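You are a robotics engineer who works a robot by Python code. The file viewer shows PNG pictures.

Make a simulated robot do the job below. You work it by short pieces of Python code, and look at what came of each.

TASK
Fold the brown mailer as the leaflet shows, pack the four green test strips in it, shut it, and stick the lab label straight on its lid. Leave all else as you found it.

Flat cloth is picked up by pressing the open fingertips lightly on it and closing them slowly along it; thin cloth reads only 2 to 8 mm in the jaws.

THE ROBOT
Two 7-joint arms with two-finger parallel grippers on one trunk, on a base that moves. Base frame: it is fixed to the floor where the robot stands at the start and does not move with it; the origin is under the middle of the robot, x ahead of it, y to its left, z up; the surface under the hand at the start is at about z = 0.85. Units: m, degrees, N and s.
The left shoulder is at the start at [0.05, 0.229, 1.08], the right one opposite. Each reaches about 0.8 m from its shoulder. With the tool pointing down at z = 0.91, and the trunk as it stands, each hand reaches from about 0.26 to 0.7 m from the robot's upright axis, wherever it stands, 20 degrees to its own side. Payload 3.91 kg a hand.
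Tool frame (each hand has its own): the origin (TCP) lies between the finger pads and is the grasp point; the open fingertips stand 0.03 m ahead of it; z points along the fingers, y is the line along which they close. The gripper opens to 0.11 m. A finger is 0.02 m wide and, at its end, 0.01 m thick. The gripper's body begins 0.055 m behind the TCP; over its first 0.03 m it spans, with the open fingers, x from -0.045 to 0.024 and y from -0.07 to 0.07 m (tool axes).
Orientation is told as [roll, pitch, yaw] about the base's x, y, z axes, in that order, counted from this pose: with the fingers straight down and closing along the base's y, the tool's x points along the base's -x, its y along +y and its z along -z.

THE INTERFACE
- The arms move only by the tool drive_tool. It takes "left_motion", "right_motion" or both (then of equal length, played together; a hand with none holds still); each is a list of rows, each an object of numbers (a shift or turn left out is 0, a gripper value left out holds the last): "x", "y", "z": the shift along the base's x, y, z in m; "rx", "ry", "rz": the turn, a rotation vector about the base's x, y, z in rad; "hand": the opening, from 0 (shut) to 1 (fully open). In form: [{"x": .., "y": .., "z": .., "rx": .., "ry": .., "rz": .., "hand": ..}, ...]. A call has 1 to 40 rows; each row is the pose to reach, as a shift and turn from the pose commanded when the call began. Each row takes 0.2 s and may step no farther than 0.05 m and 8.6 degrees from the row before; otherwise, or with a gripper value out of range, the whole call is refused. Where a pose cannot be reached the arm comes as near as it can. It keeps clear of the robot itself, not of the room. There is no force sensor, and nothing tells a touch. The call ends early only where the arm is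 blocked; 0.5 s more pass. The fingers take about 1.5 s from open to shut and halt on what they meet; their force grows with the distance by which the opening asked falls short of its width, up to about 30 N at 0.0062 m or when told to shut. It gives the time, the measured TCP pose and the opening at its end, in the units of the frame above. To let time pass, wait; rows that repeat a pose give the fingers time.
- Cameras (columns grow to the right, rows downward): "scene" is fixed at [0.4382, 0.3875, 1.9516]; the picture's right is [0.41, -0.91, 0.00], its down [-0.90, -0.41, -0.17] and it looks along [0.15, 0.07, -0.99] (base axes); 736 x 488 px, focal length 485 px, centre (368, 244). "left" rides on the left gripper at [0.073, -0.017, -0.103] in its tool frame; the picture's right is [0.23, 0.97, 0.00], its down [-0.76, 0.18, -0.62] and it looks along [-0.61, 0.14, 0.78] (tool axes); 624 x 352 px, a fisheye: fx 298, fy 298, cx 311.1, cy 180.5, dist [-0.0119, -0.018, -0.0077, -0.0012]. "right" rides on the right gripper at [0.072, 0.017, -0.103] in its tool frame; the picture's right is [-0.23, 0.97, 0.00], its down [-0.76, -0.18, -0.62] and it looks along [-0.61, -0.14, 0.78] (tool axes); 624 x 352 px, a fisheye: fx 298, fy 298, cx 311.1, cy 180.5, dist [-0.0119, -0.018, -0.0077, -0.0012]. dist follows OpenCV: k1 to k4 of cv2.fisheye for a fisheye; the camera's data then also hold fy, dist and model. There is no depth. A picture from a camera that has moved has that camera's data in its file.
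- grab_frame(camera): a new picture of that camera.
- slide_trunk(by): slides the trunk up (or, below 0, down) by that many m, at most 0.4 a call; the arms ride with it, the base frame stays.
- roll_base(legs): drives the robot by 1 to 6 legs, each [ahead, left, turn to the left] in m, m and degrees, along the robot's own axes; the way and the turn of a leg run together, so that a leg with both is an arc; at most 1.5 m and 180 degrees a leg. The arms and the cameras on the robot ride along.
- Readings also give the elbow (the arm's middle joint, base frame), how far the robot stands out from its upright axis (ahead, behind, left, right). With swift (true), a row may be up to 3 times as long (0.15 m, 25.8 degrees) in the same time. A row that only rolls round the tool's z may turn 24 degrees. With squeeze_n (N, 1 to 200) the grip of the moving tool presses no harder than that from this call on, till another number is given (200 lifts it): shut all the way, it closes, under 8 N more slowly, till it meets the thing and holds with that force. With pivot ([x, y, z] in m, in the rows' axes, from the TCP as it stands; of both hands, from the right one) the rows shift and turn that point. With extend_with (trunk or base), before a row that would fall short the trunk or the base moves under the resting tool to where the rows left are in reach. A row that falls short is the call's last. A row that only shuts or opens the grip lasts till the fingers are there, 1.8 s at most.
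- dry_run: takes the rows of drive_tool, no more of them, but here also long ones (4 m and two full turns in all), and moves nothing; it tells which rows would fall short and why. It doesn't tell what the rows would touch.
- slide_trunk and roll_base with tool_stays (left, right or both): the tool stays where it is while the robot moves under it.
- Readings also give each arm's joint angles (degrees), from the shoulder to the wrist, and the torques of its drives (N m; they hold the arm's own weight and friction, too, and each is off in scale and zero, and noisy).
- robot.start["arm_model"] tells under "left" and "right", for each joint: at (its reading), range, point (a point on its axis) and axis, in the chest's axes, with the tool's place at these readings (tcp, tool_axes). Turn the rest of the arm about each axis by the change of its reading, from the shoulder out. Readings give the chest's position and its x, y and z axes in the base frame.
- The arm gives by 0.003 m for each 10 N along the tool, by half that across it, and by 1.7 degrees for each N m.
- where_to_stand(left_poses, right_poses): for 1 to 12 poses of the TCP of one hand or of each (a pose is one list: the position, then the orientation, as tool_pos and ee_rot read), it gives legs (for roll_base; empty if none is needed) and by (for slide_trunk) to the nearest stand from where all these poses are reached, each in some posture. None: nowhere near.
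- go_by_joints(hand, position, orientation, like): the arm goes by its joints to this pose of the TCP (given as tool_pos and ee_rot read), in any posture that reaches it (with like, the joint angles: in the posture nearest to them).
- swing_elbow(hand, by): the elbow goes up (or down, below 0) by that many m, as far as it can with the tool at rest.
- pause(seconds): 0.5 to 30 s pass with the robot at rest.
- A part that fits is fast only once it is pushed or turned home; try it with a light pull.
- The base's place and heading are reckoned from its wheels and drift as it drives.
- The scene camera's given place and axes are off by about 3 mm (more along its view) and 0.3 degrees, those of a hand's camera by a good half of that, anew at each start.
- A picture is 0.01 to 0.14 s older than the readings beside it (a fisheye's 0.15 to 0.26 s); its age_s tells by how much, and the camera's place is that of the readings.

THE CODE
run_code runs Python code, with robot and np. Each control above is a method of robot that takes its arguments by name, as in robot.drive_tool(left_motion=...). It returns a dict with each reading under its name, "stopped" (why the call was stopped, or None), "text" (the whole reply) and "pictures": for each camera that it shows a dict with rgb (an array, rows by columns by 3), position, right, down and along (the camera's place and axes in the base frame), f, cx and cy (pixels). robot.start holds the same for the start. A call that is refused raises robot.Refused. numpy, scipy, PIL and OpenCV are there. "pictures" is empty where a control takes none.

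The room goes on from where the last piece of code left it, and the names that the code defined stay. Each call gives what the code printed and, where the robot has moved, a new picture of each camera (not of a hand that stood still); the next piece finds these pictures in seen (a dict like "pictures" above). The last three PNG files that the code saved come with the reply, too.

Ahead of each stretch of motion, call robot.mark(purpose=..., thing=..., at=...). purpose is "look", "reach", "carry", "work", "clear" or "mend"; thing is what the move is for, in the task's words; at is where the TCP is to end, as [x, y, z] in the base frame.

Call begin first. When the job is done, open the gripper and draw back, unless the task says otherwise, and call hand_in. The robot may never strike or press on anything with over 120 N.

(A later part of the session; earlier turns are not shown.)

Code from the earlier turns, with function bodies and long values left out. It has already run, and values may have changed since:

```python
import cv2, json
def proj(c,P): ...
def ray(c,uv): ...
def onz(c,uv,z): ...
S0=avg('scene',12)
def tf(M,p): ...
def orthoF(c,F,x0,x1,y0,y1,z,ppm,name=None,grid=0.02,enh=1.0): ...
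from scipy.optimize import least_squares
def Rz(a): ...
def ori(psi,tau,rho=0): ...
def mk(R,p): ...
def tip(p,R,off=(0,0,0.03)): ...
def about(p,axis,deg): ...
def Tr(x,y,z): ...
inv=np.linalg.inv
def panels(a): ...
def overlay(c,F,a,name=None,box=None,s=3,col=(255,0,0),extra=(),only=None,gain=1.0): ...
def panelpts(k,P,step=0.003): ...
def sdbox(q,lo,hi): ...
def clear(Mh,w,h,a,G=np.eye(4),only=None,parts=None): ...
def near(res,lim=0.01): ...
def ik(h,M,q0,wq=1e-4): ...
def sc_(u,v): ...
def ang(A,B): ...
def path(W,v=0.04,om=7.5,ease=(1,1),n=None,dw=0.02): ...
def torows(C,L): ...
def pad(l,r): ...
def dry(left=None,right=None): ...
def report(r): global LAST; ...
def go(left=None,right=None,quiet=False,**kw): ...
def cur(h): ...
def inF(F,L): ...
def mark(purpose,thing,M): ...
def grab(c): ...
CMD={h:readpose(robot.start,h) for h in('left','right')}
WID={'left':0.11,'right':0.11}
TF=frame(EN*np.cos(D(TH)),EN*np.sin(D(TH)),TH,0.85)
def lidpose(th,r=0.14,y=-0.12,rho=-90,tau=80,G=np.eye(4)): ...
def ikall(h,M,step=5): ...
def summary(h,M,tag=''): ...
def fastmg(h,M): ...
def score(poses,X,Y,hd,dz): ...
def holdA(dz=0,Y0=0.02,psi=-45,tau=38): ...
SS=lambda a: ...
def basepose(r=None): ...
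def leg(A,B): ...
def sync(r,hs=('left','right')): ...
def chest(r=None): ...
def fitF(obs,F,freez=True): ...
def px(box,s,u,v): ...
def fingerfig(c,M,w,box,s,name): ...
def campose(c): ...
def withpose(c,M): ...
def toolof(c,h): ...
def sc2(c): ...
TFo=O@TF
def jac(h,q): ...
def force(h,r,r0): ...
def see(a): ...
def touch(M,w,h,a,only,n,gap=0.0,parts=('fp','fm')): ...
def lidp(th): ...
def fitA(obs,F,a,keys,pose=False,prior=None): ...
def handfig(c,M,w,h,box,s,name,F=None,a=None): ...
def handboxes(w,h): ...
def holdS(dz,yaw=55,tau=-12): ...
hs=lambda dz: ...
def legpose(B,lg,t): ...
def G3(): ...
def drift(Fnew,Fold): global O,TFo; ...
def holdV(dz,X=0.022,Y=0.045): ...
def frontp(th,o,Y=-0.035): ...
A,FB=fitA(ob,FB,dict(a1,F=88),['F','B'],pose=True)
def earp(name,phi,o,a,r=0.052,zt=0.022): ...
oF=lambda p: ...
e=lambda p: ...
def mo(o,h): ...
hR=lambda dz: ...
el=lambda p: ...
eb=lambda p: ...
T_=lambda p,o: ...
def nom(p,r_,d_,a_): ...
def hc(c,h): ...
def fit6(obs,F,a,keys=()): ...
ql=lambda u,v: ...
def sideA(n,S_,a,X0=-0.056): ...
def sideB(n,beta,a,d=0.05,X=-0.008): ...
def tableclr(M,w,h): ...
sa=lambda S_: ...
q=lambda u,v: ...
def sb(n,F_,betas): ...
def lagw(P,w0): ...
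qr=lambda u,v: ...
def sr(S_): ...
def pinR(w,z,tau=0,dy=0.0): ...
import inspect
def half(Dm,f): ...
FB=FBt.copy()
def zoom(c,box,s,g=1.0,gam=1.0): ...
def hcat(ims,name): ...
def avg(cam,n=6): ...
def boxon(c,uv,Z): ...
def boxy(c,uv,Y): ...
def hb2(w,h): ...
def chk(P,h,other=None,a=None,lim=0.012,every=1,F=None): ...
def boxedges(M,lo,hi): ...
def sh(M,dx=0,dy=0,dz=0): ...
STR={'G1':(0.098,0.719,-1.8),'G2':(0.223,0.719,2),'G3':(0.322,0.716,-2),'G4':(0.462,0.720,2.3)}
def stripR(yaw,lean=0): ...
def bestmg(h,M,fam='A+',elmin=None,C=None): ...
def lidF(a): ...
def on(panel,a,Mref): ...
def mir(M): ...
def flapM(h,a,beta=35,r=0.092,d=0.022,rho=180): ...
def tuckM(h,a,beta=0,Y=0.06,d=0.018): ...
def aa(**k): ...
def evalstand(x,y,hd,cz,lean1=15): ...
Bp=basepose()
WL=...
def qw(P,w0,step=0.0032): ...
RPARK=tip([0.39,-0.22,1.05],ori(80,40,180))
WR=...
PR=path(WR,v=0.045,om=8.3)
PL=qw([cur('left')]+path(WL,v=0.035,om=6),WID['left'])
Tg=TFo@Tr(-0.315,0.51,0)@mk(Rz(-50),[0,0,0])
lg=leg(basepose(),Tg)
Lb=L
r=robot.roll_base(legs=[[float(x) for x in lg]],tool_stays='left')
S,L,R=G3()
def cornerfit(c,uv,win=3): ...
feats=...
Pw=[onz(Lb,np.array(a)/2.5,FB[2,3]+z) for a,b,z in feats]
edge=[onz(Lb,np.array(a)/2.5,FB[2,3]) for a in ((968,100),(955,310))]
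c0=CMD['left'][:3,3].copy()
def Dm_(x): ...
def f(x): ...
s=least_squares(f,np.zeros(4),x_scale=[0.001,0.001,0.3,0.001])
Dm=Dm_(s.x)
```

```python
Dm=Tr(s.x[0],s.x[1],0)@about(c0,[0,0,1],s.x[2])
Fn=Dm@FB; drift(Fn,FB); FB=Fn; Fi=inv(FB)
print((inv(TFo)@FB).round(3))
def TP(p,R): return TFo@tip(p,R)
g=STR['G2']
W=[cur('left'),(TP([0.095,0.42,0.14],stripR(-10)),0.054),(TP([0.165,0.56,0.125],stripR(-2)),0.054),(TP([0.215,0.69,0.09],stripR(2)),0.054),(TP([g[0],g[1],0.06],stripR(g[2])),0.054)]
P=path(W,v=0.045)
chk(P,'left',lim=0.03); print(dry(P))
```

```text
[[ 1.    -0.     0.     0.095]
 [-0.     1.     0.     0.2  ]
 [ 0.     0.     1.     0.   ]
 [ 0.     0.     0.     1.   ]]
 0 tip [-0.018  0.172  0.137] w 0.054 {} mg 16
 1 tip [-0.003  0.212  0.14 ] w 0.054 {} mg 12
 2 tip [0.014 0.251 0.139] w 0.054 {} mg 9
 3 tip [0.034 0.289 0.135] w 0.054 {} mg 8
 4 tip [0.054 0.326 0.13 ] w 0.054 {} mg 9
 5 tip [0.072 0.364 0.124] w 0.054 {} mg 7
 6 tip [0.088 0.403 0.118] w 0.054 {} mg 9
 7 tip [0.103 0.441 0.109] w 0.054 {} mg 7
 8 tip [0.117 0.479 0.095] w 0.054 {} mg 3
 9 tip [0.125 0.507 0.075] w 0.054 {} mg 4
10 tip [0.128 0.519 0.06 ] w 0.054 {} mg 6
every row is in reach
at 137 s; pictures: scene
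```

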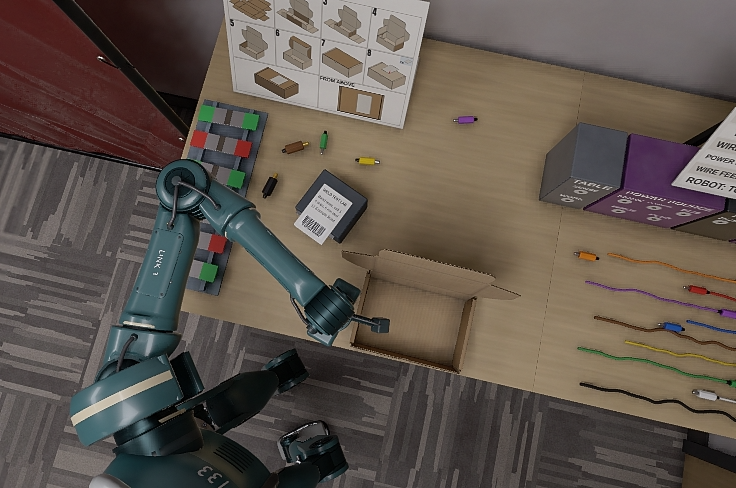

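```python
Ci=inv(chest())
def lst(h,M,step=15):
    for sw,q,el,mg in ikall(h,Ci@M,step):
        if q[5]>0 and q[1]<=147 and abs(q[0]-60)<130: print('  sw',sw,np.round(q).astype(int),'mg',int(mg),'elbow',tf(inv(TFo)@chest(),el).round(2))
print('G2'); lst('left',P[-1][0])
print('G1'); lst('left',TP([0.098,0.719,0.02],stripR(0,-15)))
for nm,M in (('G1',TP([0.098,0.719,0.02],stripR(0,-15))),('G1 25',TP([0.098,0.719,0.02],stripR(0,-25))),('G4',TP([0.462,0.72,0.015],stripR(2)))):
    print(nm,dry(P+path([P[-1],(M,0.054)])))
```

```text
G2
  sw -180 [ 147   33  118  117   40   24 -140] mg 23 elbow [0.13 0.62 0.55]
  sw -180 [ -33  147  -62  117   40   24 -140] mg 0 elbow [0.13 0.62 0.55]
  sw -165 [ 134   27  117  117   62   35 -156] mg 15 elbow [0.14 0.56 0.52]
  sw -150 [ 121   22  114  117   75   47 -164] mg 8 elbow [0.15 0.51 0.48]
  sw -135 [ 109   17  110  117   84   59 -167] mg 5 elbow [0.15 0.47 0.43]
  sw -120 [  96   13  105  117   92   72 -167] mg 4 elbow [0.15 0.44 0.37]
  sw -105 [  84   11  100  117   99   85 -166] mg 6 elbow [0.14 0.43 0.31]
  sw -90 [  71    9   94  117  107   98 -163] mg 8 elbow [0.13 0.44 0.24]
  sw -75 [  58    9   87  117  116  110 -158] mg 4 elbow [0.11 0.46 0.18]
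  sw 45 [ -46   44   63  117 -115  109  -53] mg 5 elbow [-0.02  0.87  0.19]
  sw 45 [ 134  136 -117  117 -115  109  -53] mg 5 elbow [-0.02  0.87  0.19]
  sw 60 [ -62   49   67  117 -106   97  -48] mg 3 elbow [-0.02  0.9   0.25]
  sw 60 [ 118  131 -113  117 -106   97  -48] mg 16 elbow [-0.02  0.9   0.25]
  sw 75 [  99  126 -106  117  -99   84  -45] mg 20 elbow [-0.01  0.91  0.31]
  sw 90 [ 77 124 -96 117 -91  71 -44] mg 23 elbow [0.   0.9  0.38]
  sw 105 [ 54 124 -86 117 -84  58 -45] mg 23 elbow [0.02 0.88 0.43]
  sw 120 [ 32 126 -76 117 -74  46 -48] mg 21 elbow [0.04 0.85 0.49]
  sw 135 [ 13 130 -68 117 -61  34 -55] mg 17 elbow [0.07 0.8  0.52]
  sw 150 [ -4 135 -64 117 -37  24 -73] mg 12 elbow [0.09 0.74 0.55]
  sw 165 [ 161   39  118  117    2   20 -107] mg 9 elbow [0.11 0.68 0.56]
  sw 165 [ -19  141  -62  117    2   20 -107] mg 6 elbow [0.11 0.68 0.56]
G1
  sw -180 [155  47 101 132  78  30 159] mg 11 elbow [0.13 0.7  0.52]
  sw -180 [-25 133 -79 132  78  30 159] mg 11 elbow [0.13 0.7  0.52]
  sw -165 [136  43 108 132  86  44 156] mg 11 elbow [0.16 0.64 0.49]
  sw -165 [-44 137 -72 132  86  44 156] mg 10 elbow [0.16 0.64 0.49]
  sw -150 [120  39 113 132  92  58 156] mg 11 elbow [0.18 0.59 0.45]
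  sw -150 [-60 141 -67 132  92  58 156] mg 5 elbow [0.18 0.59 0.45]
  sw -135 [104  33 115 132  97  71 157] mg 11 elbow [0.19 0.54 0.4 ]
  sw -120 [ 90  27 116 132 102  85 159] mg 11 elbow [0.18 0.51 0.34]
  sw -105 [ 77  22 115 132 108  99 163] mg 8 elbow [0.17 0.49 0.27]
  sw -90 [ 64  16 112 132 115 112 168] mg 3 elbow [0.14 0.48 0.21]
  sw 30 [ -43   10   72  132 -115  111  -72] mg 3 elbow [-0.18  0.82  0.12]
  sw 45 [ -56   15   69  132 -108   98  -67] mg 10 elbow [-0.18  0.86  0.17]
  sw 105 [  69  143 -114  132  -86   44  -60] mg 4 elbow [-0.09  0.92  0.42]
  sw 120 [  53  138 -110  132  -78   30  -63] mg 9 elbow [-0.05  0.89  0.47]
  sw 135 [  35  134 -104  132  -61   17  -76] mg 11 elbow [0.   0.86 0.51]
  sw 150 [  15  132  -96  132    1    9 -132] mg 11 elbow [0.05 0.81 0.53]
  sw 165 [ -5 131 -87 132  61  17 171] mg 0 elbow [0.1  0.76 0.53]
G1 every row is in reach
G1 25 every row is in reach
G4 every row is in reach
at 137 s; pictures: scene
```

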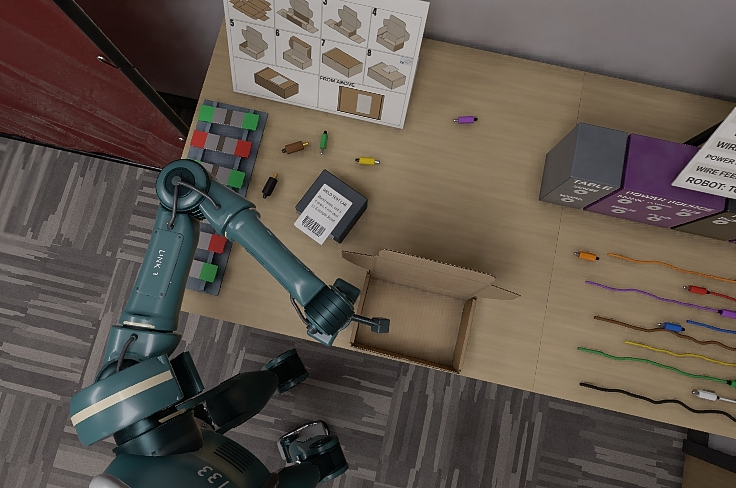

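```python
P=[(M,0.054) for M,_ in P]; WID['left']=0.054
mark('reach','green test strip',TP([g[0],g[1],0.014],stripR(g[2])))
r=go(P)
S,L,R=G3()
def stripedges(x,y,yaw,z,l=0.142,w=0.040,F=None):
    F=TFo if F is None else F
    c=tf(F@Tr(x,y,z)@mk(Rz(yaw),[0,0,0]),np.array([[-w/2,-l/2,0],[w/2,-l/2,0],[w/2,l/2,0],[-w/2,l/2,0]]))
    return [(c[i],c[(i+1)%4]) for i in range(4)]
ex=sum([stripedges(*v,0.02) for v in STR.values()],[])
overlay(L,FB,None,'a.png',None,3,extra=ex)
```

```text
t=139.6 stopped=None
 left err mm [-4.5  3.  -0.5] 0.4deg open 0.0537 q [ 83 125 -98 118 -93  75 -45] tq [-0.9  1.6  5.8  0.9 -0.   0.1  0.1]
 right err mm [-0.1  0.1  0.3] 0.1deg open 0.0000 q [ 96  80 -91 119 -59  64 -47] tq [ 8.3 -3.7  8.6 -0.9  0.3 -0.2  0.4]
at 140 s; pictures: scene, left, a.png
```

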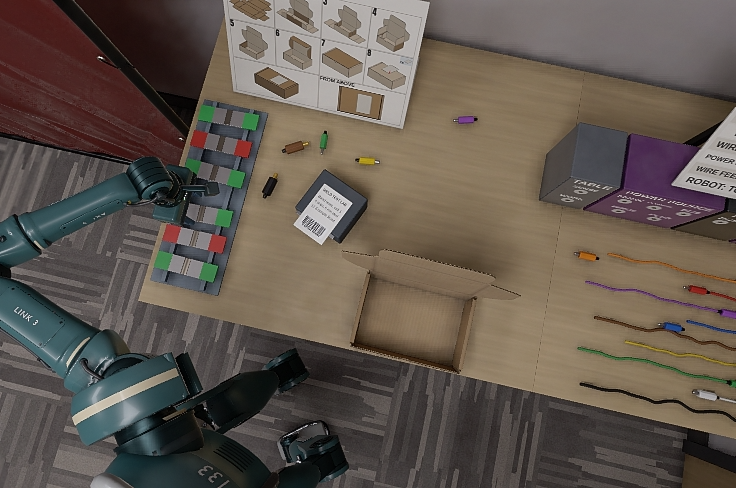

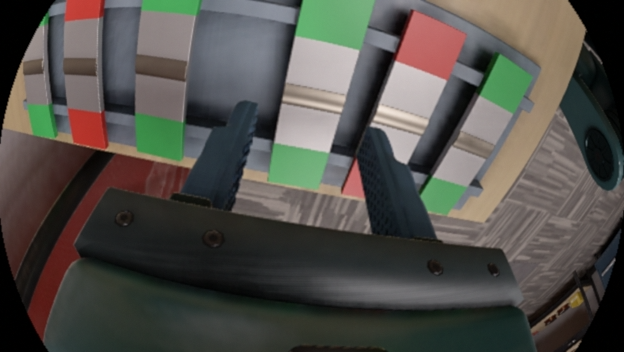

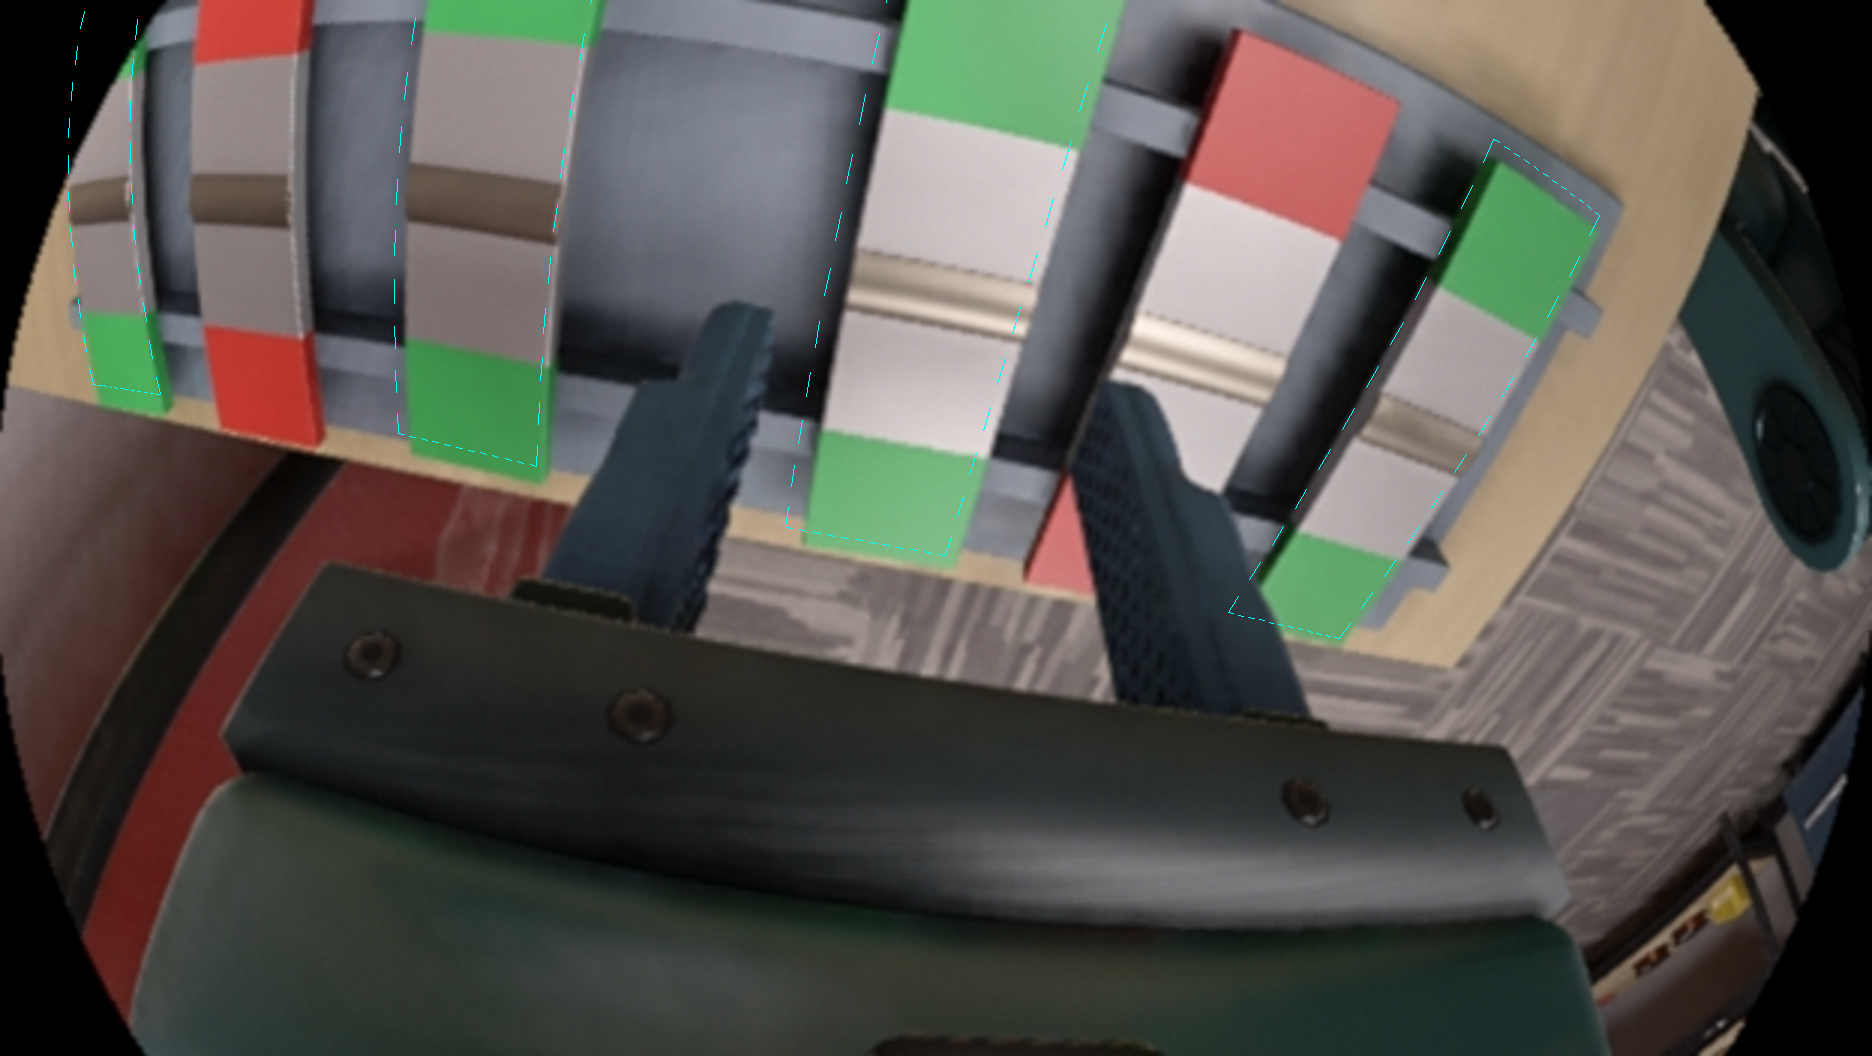

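```python
Toi=inv(TFo)
ob={'G2':[(887,108),(1077,148),(822,430),(988,457),(806,540),(955,567)],
    'G3':[(425,32),(585,46),(407,340),(545,364),(411,452),(537,482)],
    'G1':[(1438,285),(1536,337),(1298,533),(1400,560),(1499,162),(1597,221)],
    'G4':[(83,315),(146,312),(100,408),(163,413)]}
for z in (0.02,0.025):
  print('z',z)
  for k,v in ob.items():
    Pz=np.array([tf(Toi,onz(L,np.array(u)/3,TFo[2,3]+z)) for u in v]); print(k,Pz[:,:2].round(4).tolist())
print((Toi@L['tool']).round(4))
# table corner & rack on the table plane
print('corner',tf(Toi,onz(L,np.array((1452,666))/3,TFo[2,3])).round(4),'scene',tf(inv(TF),onz(S0,np.array((138.5,301)),0.85)).round(4))
orthoF(S0,TF,0.03,0.52,0.60,0.82,0.87,3000,'b.png')
hcat([zoom(L,(0,0,200,170),6,1.2,0.8)],'a.png')
```

```text
z 0.02
G2 [[0.2396, 0.6875], [0.2026, 0.6854], [0.2368, 0.7612], [0.1988, 0.7588], [0.2348, 0.7932], [0.1972, 0.7922]]
G3 [[0.3378, 0.6846], [0.3003, 0.6853], [0.3399, 0.7586], [0.3027, 0.7584], [0.3411, 0.7913], [0.3044, 0.7924]]
G1 [[0.113, 0.685], [0.0771, 0.6856], [0.1142, 0.7591], [0.0779, 0.7593], [0.1119, 0.6515], [0.0757, 0.6503]]
G4 [[0.4783, 0.7662], [0.4395, 0.7622], [0.4779, 0.8007], [0.4396, 0.7967]]
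z 0.025
G2 [[0.2397, 0.6865], [0.2037, 0.6845], [0.2369, 0.7581], [0.2, 0.7557], [0.235, 0.7891], [0.1984, 0.7882]]
G3 [[0.3349, 0.6837], [0.2986, 0.6844], [0.337, 0.7555], [0.3008, 0.7554], [0.3382, 0.7873], [0.3026, 0.7884]]
G1 [[0.1168, 0.6841], [0.0819, 0.6847], [0.1179, 0.7561], [0.0827, 0.7562], [0.1157, 0.6516], [0.0806, 0.6505]]
G4 [[0.4713, 0.7629], [0.4337, 0.7591], [0.471, 0.7964], [0.4338, 0.7925]]
[[ 0.0281 -0.9997 -0.0043  0.2218]
 [-0.9996 -0.0281 -0.0021  0.7241]
 [ 0.0018  0.0043 -1.      0.0909]
 [ 0.      0.      0.      1.    ]]
corner [0.0046 0.8091 0.    ] scene [0.0001 0.8099 0.    ]
at 140 s; pictures: b.png, a.png
```

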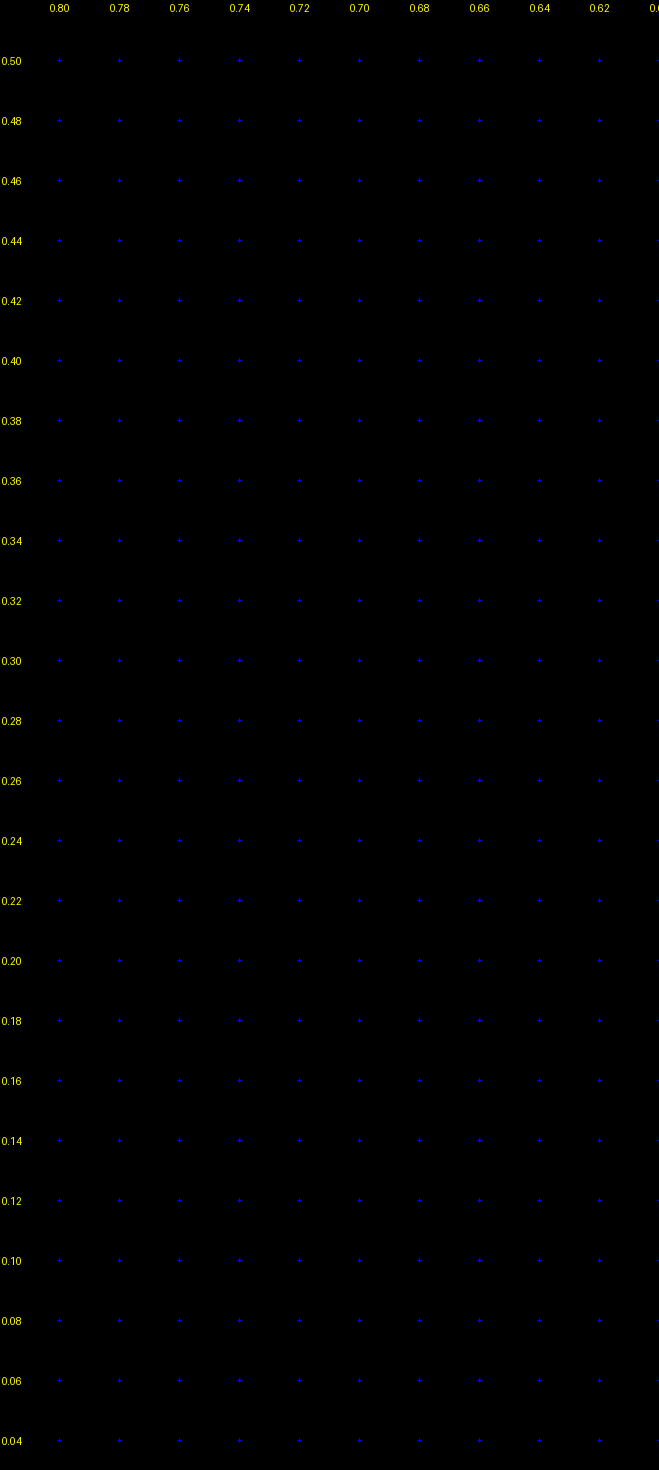

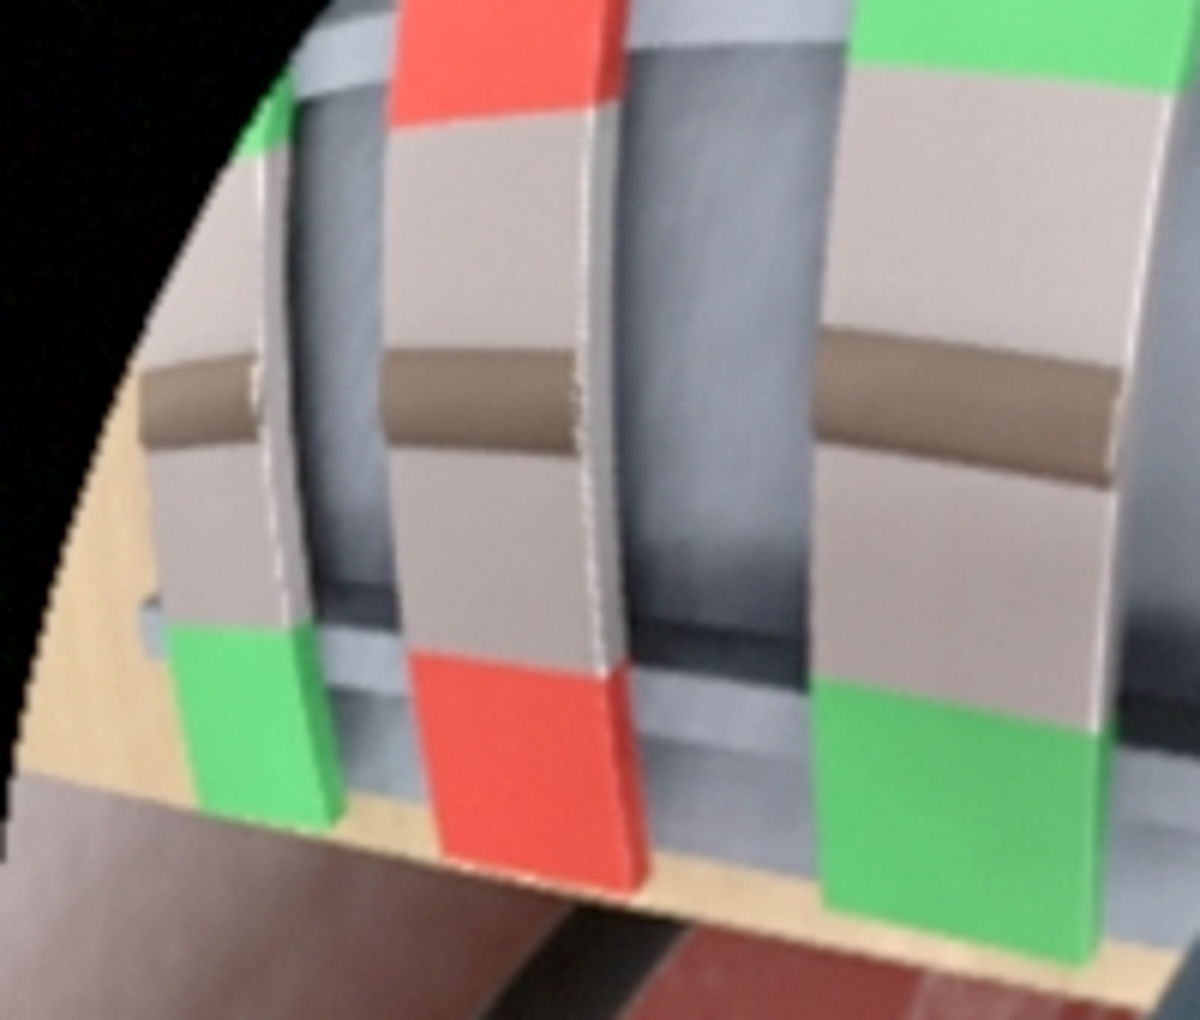

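```python
def target(h,Mdes,Mact):
    "command that puts the tool where wanted, given the present offset between command and reading"
    T=Mdes.copy(); T[:3,3]+=CMD[h][:3,3]-Mact[:3,3]; return T
Mg=target('left',TP([0.2194,0.7232,0.013],stripR(2.6)),L['tool'])
P=[(Tr(0,0,0.032)@Mg,0.049),(Tr(0,0,0.010)@Mg,0.049),(Mg,0.049),(Mg,0.0)]
mark('reach','green test strip',Mg)
r=go(P); rG=r
S,L,R=G3()
print((Toi@L['tool']).round(4))
B_=handboxes(r['left_opening'],'left'); ex=boxedges(L['tool'],*B_['fp'])+boxedges(L['tool'],*B_['fm'])+stripedges(0.2194,0.7232,2.6,0.0205,0.141,0.0375)
overlay(L,FB,None,'a.png',(140,0,480,240),4.5,extra=ex)
```

```text
t=141.0 stopped=None
 left err mm [-2.7  3.  -0.1] 0.4deg open 0.0376 q [  84  122 -109  115  -97   67  -42] tq [-0.6  1.   5.5  1.   0.1  0.2  0. ]
 right err mm [0.  0.1 0.2] 0.1deg open 0.0000 q [ 95  80 -91 119 -59  64 -47] tq [ 8.5 -2.8  8.9 -0.6  0.3 -0.2  0.4]
[[ 0.0461 -0.999  -0.0048  0.2184]
 [-0.9989 -0.0461 -0.0024  0.7217]
 [ 0.0021  0.0048 -1.      0.0423]
 [ 0.      0.      0.      1.    ]]
at 141 s; pictures: scene, left, a.png
```

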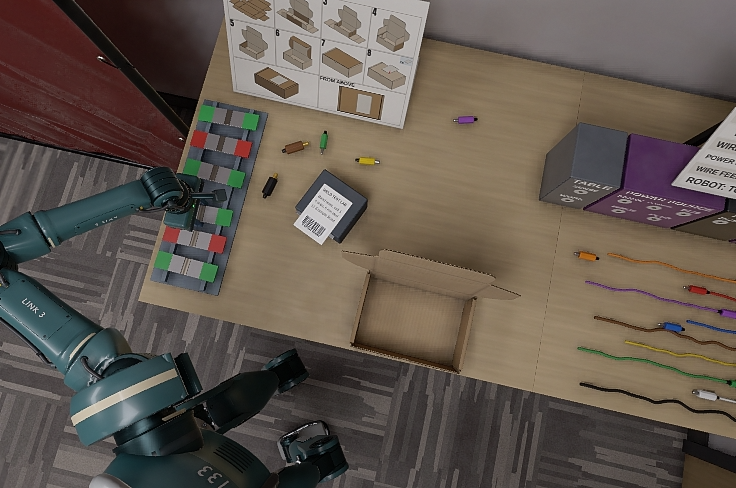

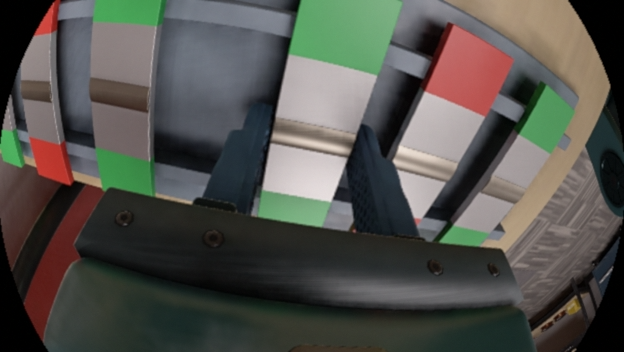

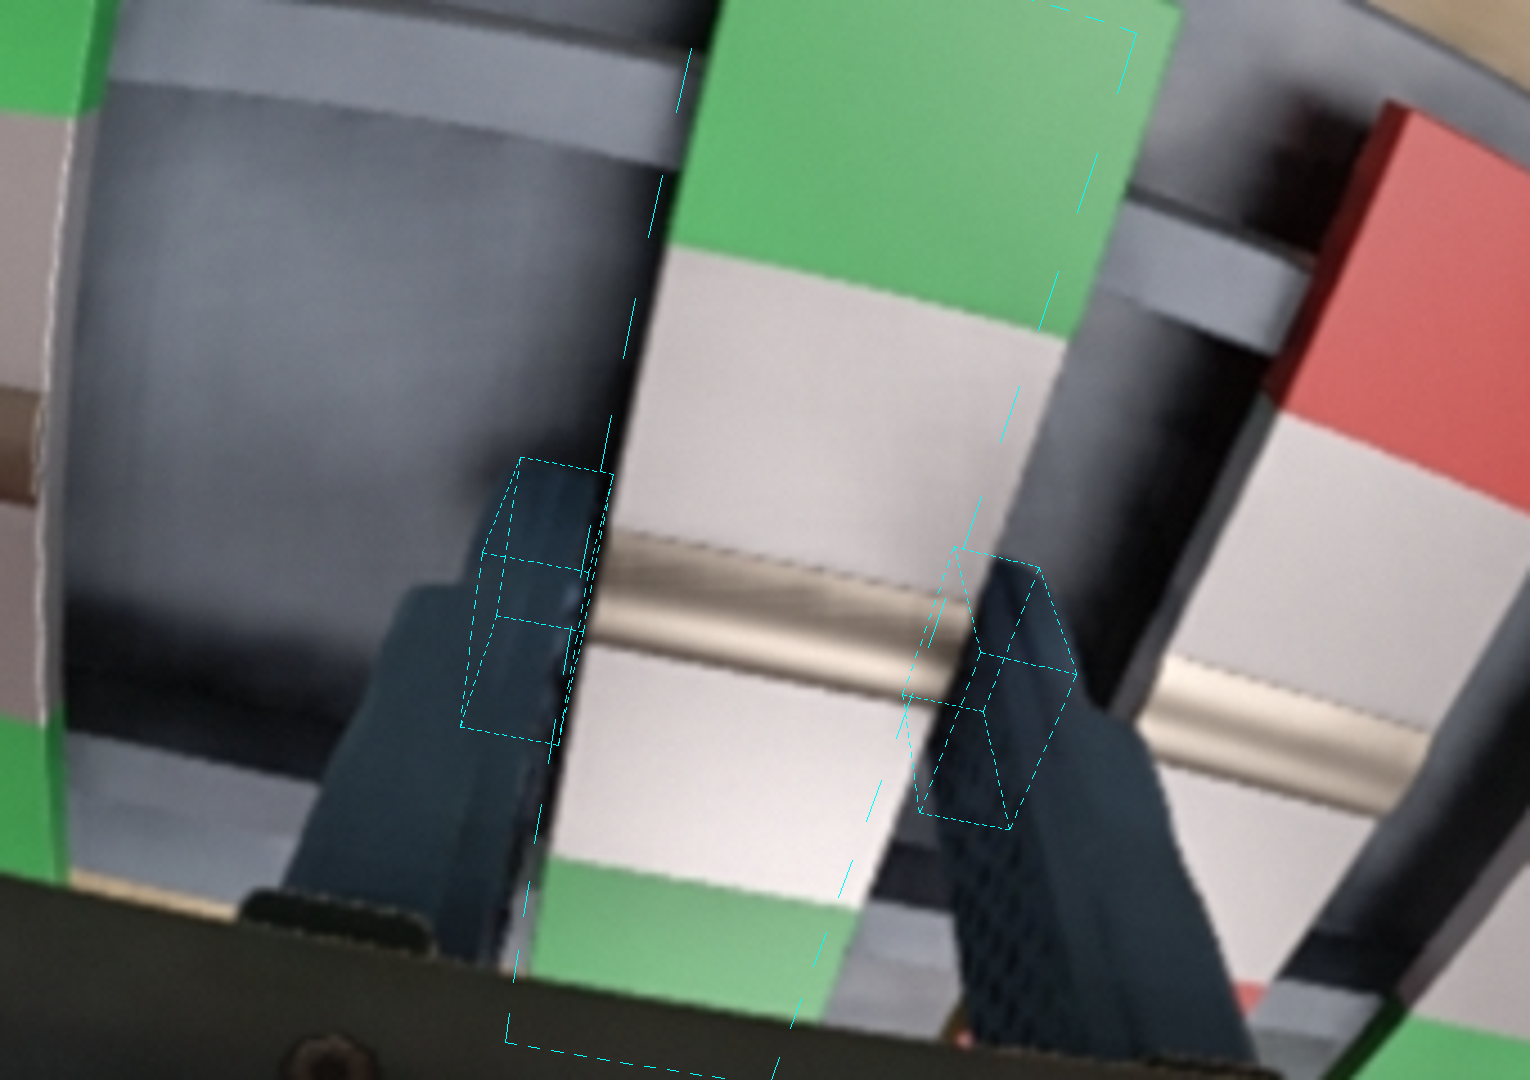

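```python
def intool(c,uv,z):
    o=tf(inv(c['tool']),np.array(c['position'])); d=c['tool'][:3,:3].T@np.ravel(ray(c,np.array(uv,float)))[-3:]
    return o+d*(z-o[2])/d[2]
uvs=[(140+u/4.5,v/4.5) for u,v in [(672,243),(1067,340),(552,855),(860,910)]]
for z in (0.020,0.023,0.026):
    Q=np.array([intool(L,u,z) for u in uvs]); print(z,Q[:,:2].round(4).tolist(),np.linalg.norm(Q[0]-Q[1]).round(4),np.linalg.norm(Q[2]-Q[3]).round(4),np.linalg.norm(Q[0]+Q[1]-Q[2]-Q[3]).round(4)/2)
def carry(Mg,X,Zhover=0.045,Y=0.0):
    p=tf(Toi@Mg,[0,0,0.03]); Rg=(Toi@Mg)[:3,:3]; bx=(Toi@FB)[0,3]+X; by=(Toi@FB)[1,3]+Y; yw=np.degrees(np.arctan2((Toi@FB)[1,0],(Toi@FB)[0,0]))
    W=[(Mg,0.0),(Tr(0,0,0.03)@Mg,0.0),(TP([p[0]*0.75+0.04,p[1]-0.07,0.105],stripR(yw+1)),0.0),(TP([0.125,0.50,0.125],stripR(yw)),0.0),(TP([min(bx,0.085),0.37,0.122],stripR(yw)),0.0),(TP([bx-0.004,by+0.02,0.108],stripR(yw)),0.0),(TP([bx-0.002,by,0.075],stripR(yw)),0.0),(TP([bx,by,Zhover],stripR(yw)),0.0)]
    return path(W,v=0.044)
A.update(B=85.5,F=87,H=0.4,DR=2)
P=carry(Mg,0.012)
def stripclr(M,a=None):
    a=A if a is None else a; best=(9,None); Mi=inv(Fi@M)
    for k,(Mp,Pp) in panels(a).items():
        v=sdbox(tf(Mi@Mp,panelpts(k,Pp)),[-0.071,-0.019,0.021],[0.071,0.019,0.028]).min()
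        if v<best[0]: best=(round(float(v),4),k)
    return best
for i,(M,w) in enumerate(P): print(i,tf(Toi@M,[0,0,0.03]).round(3),near(clear(Fi@M,0.038,'left',A),0.025),stripclr(M))
print(dry(P))
```

```text
0.02 [[0.0388, -0.0176], [0.0387, 0.02], [-0.035, -0.0176], [-0.0351, 0.0201]] 0.0377 0.0378 0.0738
0.023 [[0.038, -0.0176], [0.0379, 0.0209], [-0.0376, -0.0177], [-0.0377, 0.0211]] 0.0386 0.0387 0.07565
0.026 [[0.0372, -0.0177], [0.0371, 0.0218], [-0.0403, -0.0177], [-0.0403, 0.022]] 0.0395 0.0397 0.0775
0 [0.221 0.718 0.033] {} (0.292, 'dL')
1 [0.218 0.704 0.071] {} (0.2673, 'dL')
2 [0.211 0.671 0.095] {} (0.2301, 'dL')
3 [0.201 0.633 0.109] {} (0.1905, 'dL')
4 [0.181 0.597 0.116] {} (0.1538, 'dL')
5 [0.159 0.562 0.121] {} (0.1188, 'dL')
6 [0.137 0.527 0.124] {} (0.0869, 'dL')
7 [0.121 0.488 0.125] {} (0.0619, 'dL')
8 [0.106 0.449 0.124] {} (0.0568, 'dL')
9 [0.094 0.409 0.123] {} (0.0533, 'topL')
10 [0.085 0.368 0.122] {} (0.0479, 'outL')
11 [0.084 0.327 0.12 ] {} (0.0463, 'inL')
12 [0.09  0.286 0.118] {} (0.0438, 'outL')
13 [0.099 0.245 0.113] {} (0.0394, 'inL')
14 [0.104 0.209 0.097] {'body/lid': 21.2, 'body/tuck': 24.2} (0.0396, 'topL')
15 [0.106 0.2   0.064] {'body/lid': 16.6} (0.0404, 'inR')
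16 [0.107 0.2   0.045] {'body/lid': 14.2} (0.0405, 'inL')
every row is in reach
at 141 s; pictures: scene
```

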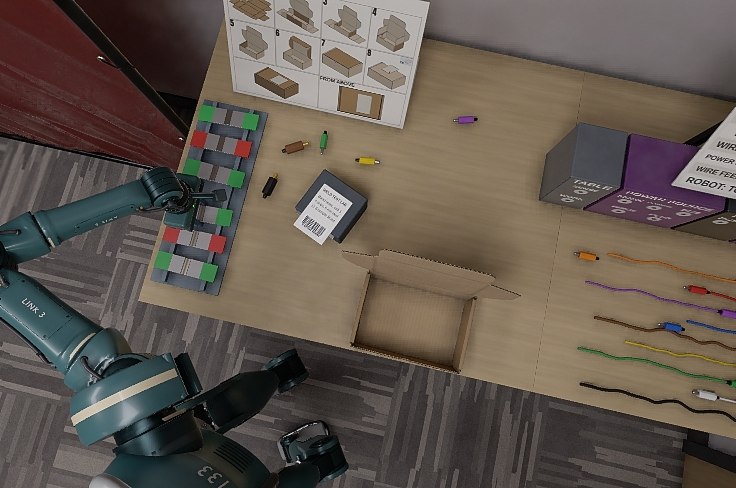

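```python
mark('carry','green test strip',FB@tip([0.012,0,0.003],stripR(0)))
r=go(P); rH=r
S,L,R=G3()
print((Fi@L['tool']).round(4))
overlay(L,FB,A,'a.png',None,3,only=['base','front','back','inL','topL','lid'],gain=1.3)
```

```text
t=144.9 stopped=None
 left err mm [-0.3  3.9 -0.2] 0.4deg open 0.0376 q [ 80  31 -90  87 -98  84  17] tq [16.3  0.5  6.8  1.9 -0.1 -0.   0. ]
 right err mm [0.1 0.1 0.1] 0.0deg open 0.0000 q [ 95  80 -91 119 -59  64 -47] tq [ 8.2 -2.6  8.8 -0.7  0.3 -0.2  0.4]
[[-0.0023 -1.0001 -0.0031  0.0139]
 [-1.      0.0023 -0.0036  0.0046]
 [ 0.0036  0.0031 -1.0001  0.0771]
 [ 0.      0.      0.      1.    ]]
at 145 s; pictures: scene, left, a.png
```

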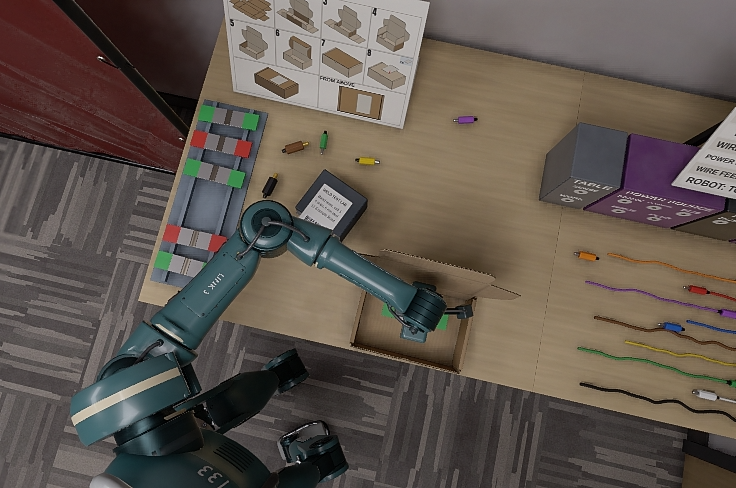

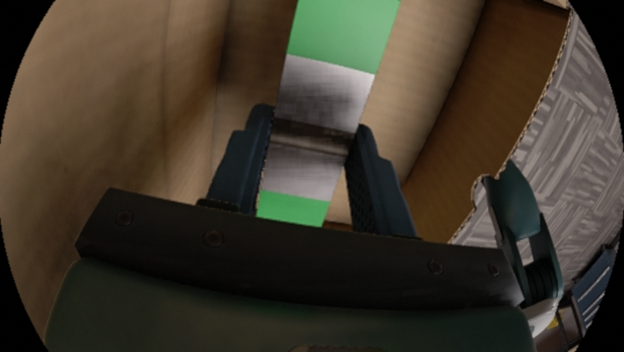

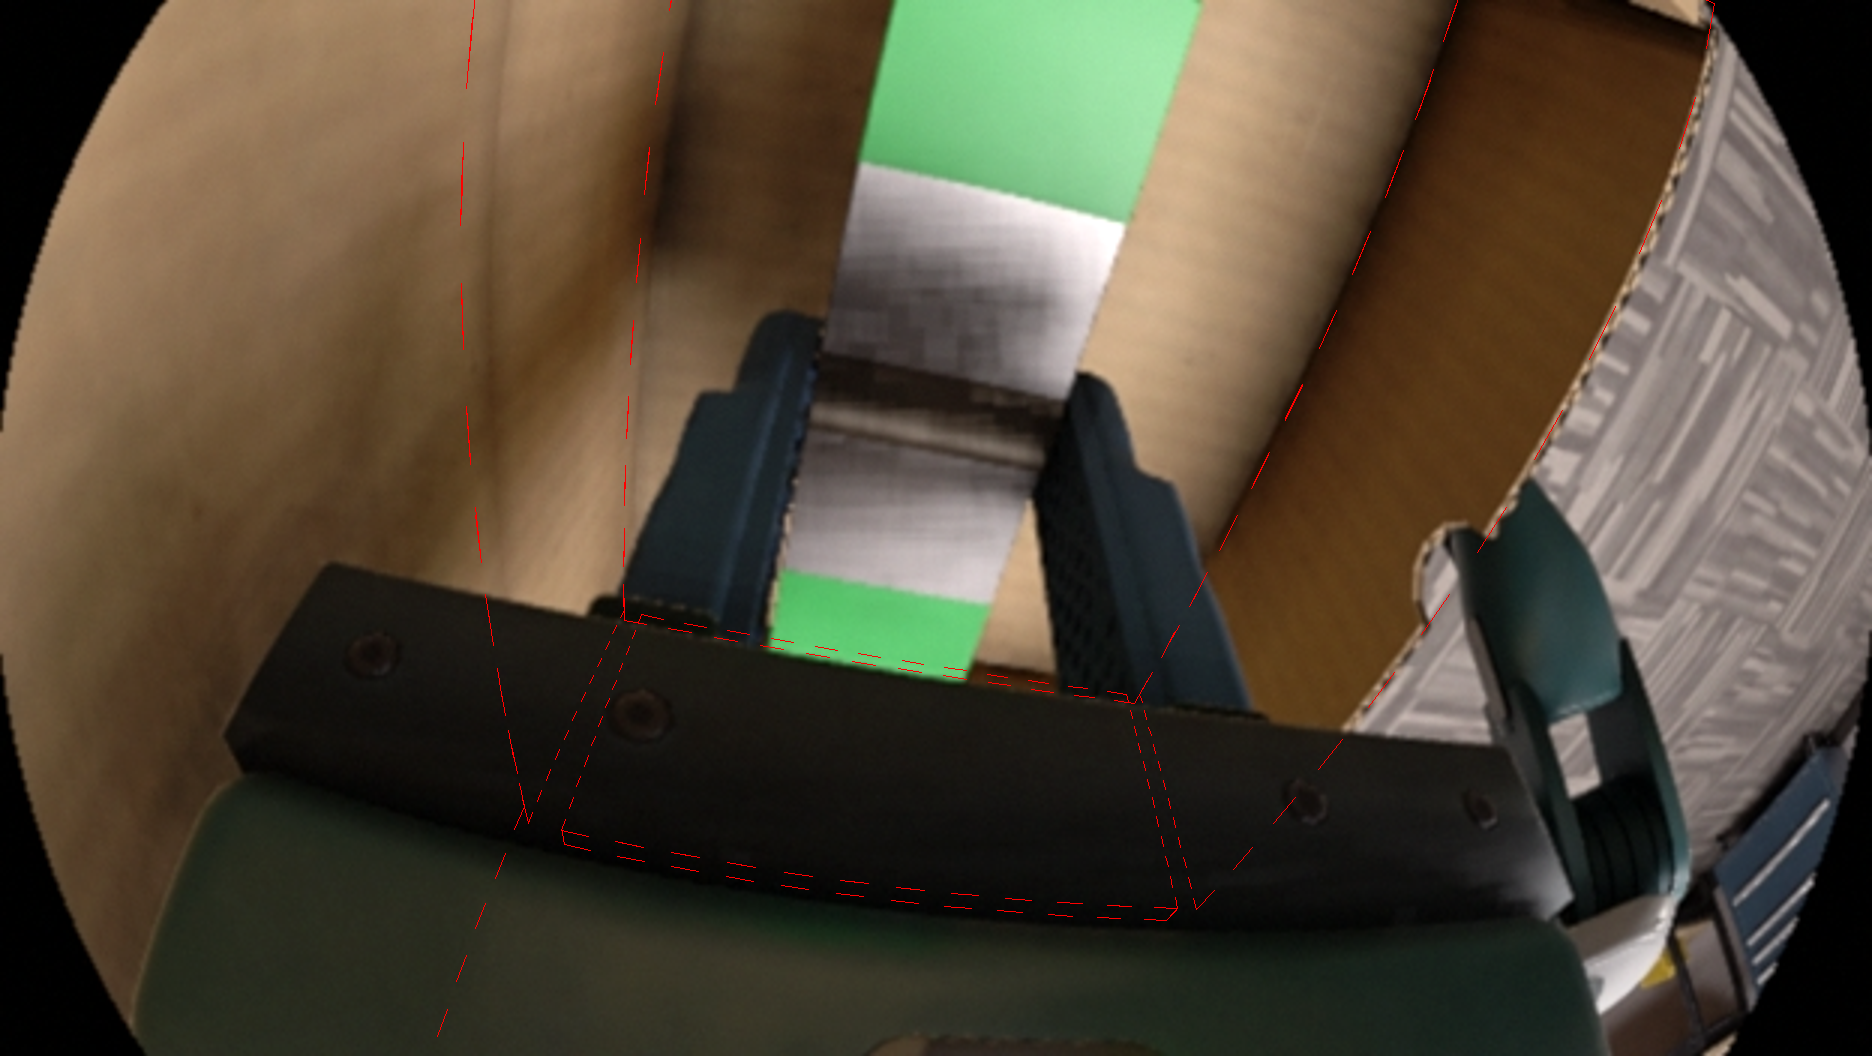

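```python
for z in (0.0025,-0.0015):
    print(z,[boxon(L,np.array(u)/3,z).round(4).tolist() for u in [(690,10),(654,300),(1458,10),(1228,525),(1000,663)]])
print('H',[boxon(L,np.array(u)/3,0.075).round(4).tolist() for u in [(511,10),(491,330),(497,560)]])
print('front top',[boxon(L,np.array(u)/3,0.075).round(4).tolist() for u in [(1712,40),(1600,350),(1528,482),(1430,628),(1350,725)]])
for rr,nm in((rG,'grip'),(rH,'hover')): print(nm,rr['left_joint torques'])
```

```text
0.0025 [[0.0721, -0.0454, 0.0025], [0.0717, 0.0182, 0.0025], [-0.0764, -0.0927, 0.0025], [-0.0743, 0.0472, 0.0025], [-0.0304, 0.1078, 0.0025]]
-0.0015 [[0.0731, -0.045, -0.0015], [0.0727, 0.0201, -0.0015], [-0.0789, -0.0934, -0.0015], [-0.0767, 0.0498, -0.0015], [-0.0318, 0.1117, -0.0015]]
H [[0.077, -0.0522, 0.075], [0.0776, -0.0085, 0.075], [0.0792, 0.0331, 0.075]]
front top [[-0.0809, -0.1065, 0.075], [-0.0812, -0.0469, 0.075], [-0.0815, -0.0207, 0.075], [-0.0809, 0.0127, 0.075], [-0.079, 0.0399, 0.075]]
grip [-0.55, 0.97, 5.51, 1.05, 0.07, 0.16, 0.03]
hover [16.27, 0.53, 6.8, 1.89, -0.13, -0.03, 0.03]
at 145 s; pictures: none, as the robot has not moved
```

```python
M0=CMD['left'].copy(); Mpl=sh(M0,-0.010,-0.004,-0.047)
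P=[(sh(Mpl,0.004,0.002,0.028),0.0),(sh(Mpl,0,0,0.008),0.0),(Mpl,0.0),(Mpl,0.049)]
mark('carry','green test strip',Mpl)
r=go(P)
S,L,R=G3()
print((Fi@L['tool']).round(4))
uv=None
overlay(L,FB,A,'a.png',None,3,only=['base','front','back','inL','topL','lid'],gain=1.3)
```

```text
t=146.0 stopped=None
 left err mm [-2.1  0.9  4.6] 0.4deg open 0.0478 q [  76   28  -92   84 -101   80   18] tq [14.1  1.   4.7  0.6 -0.6 -0.   0.1]
 right err mm [-0.1  0.9 -0.2] 0.1deg open 0.0000 q [ 95  80 -91 119 -59  64 -47] tq [ 8.1 -2.8  8.6 -0.7  0.4 -0.2  0.4]
[[-0.0017 -1.     -0.0019  0.0015]
 [-1.      0.0017 -0.0021 -0.0012]
 [ 0.0022  0.0018 -1.      0.0327]
 [ 0.      0.      0.      1.    ]]
at 146 s; pictures: scene, left, a.png
```

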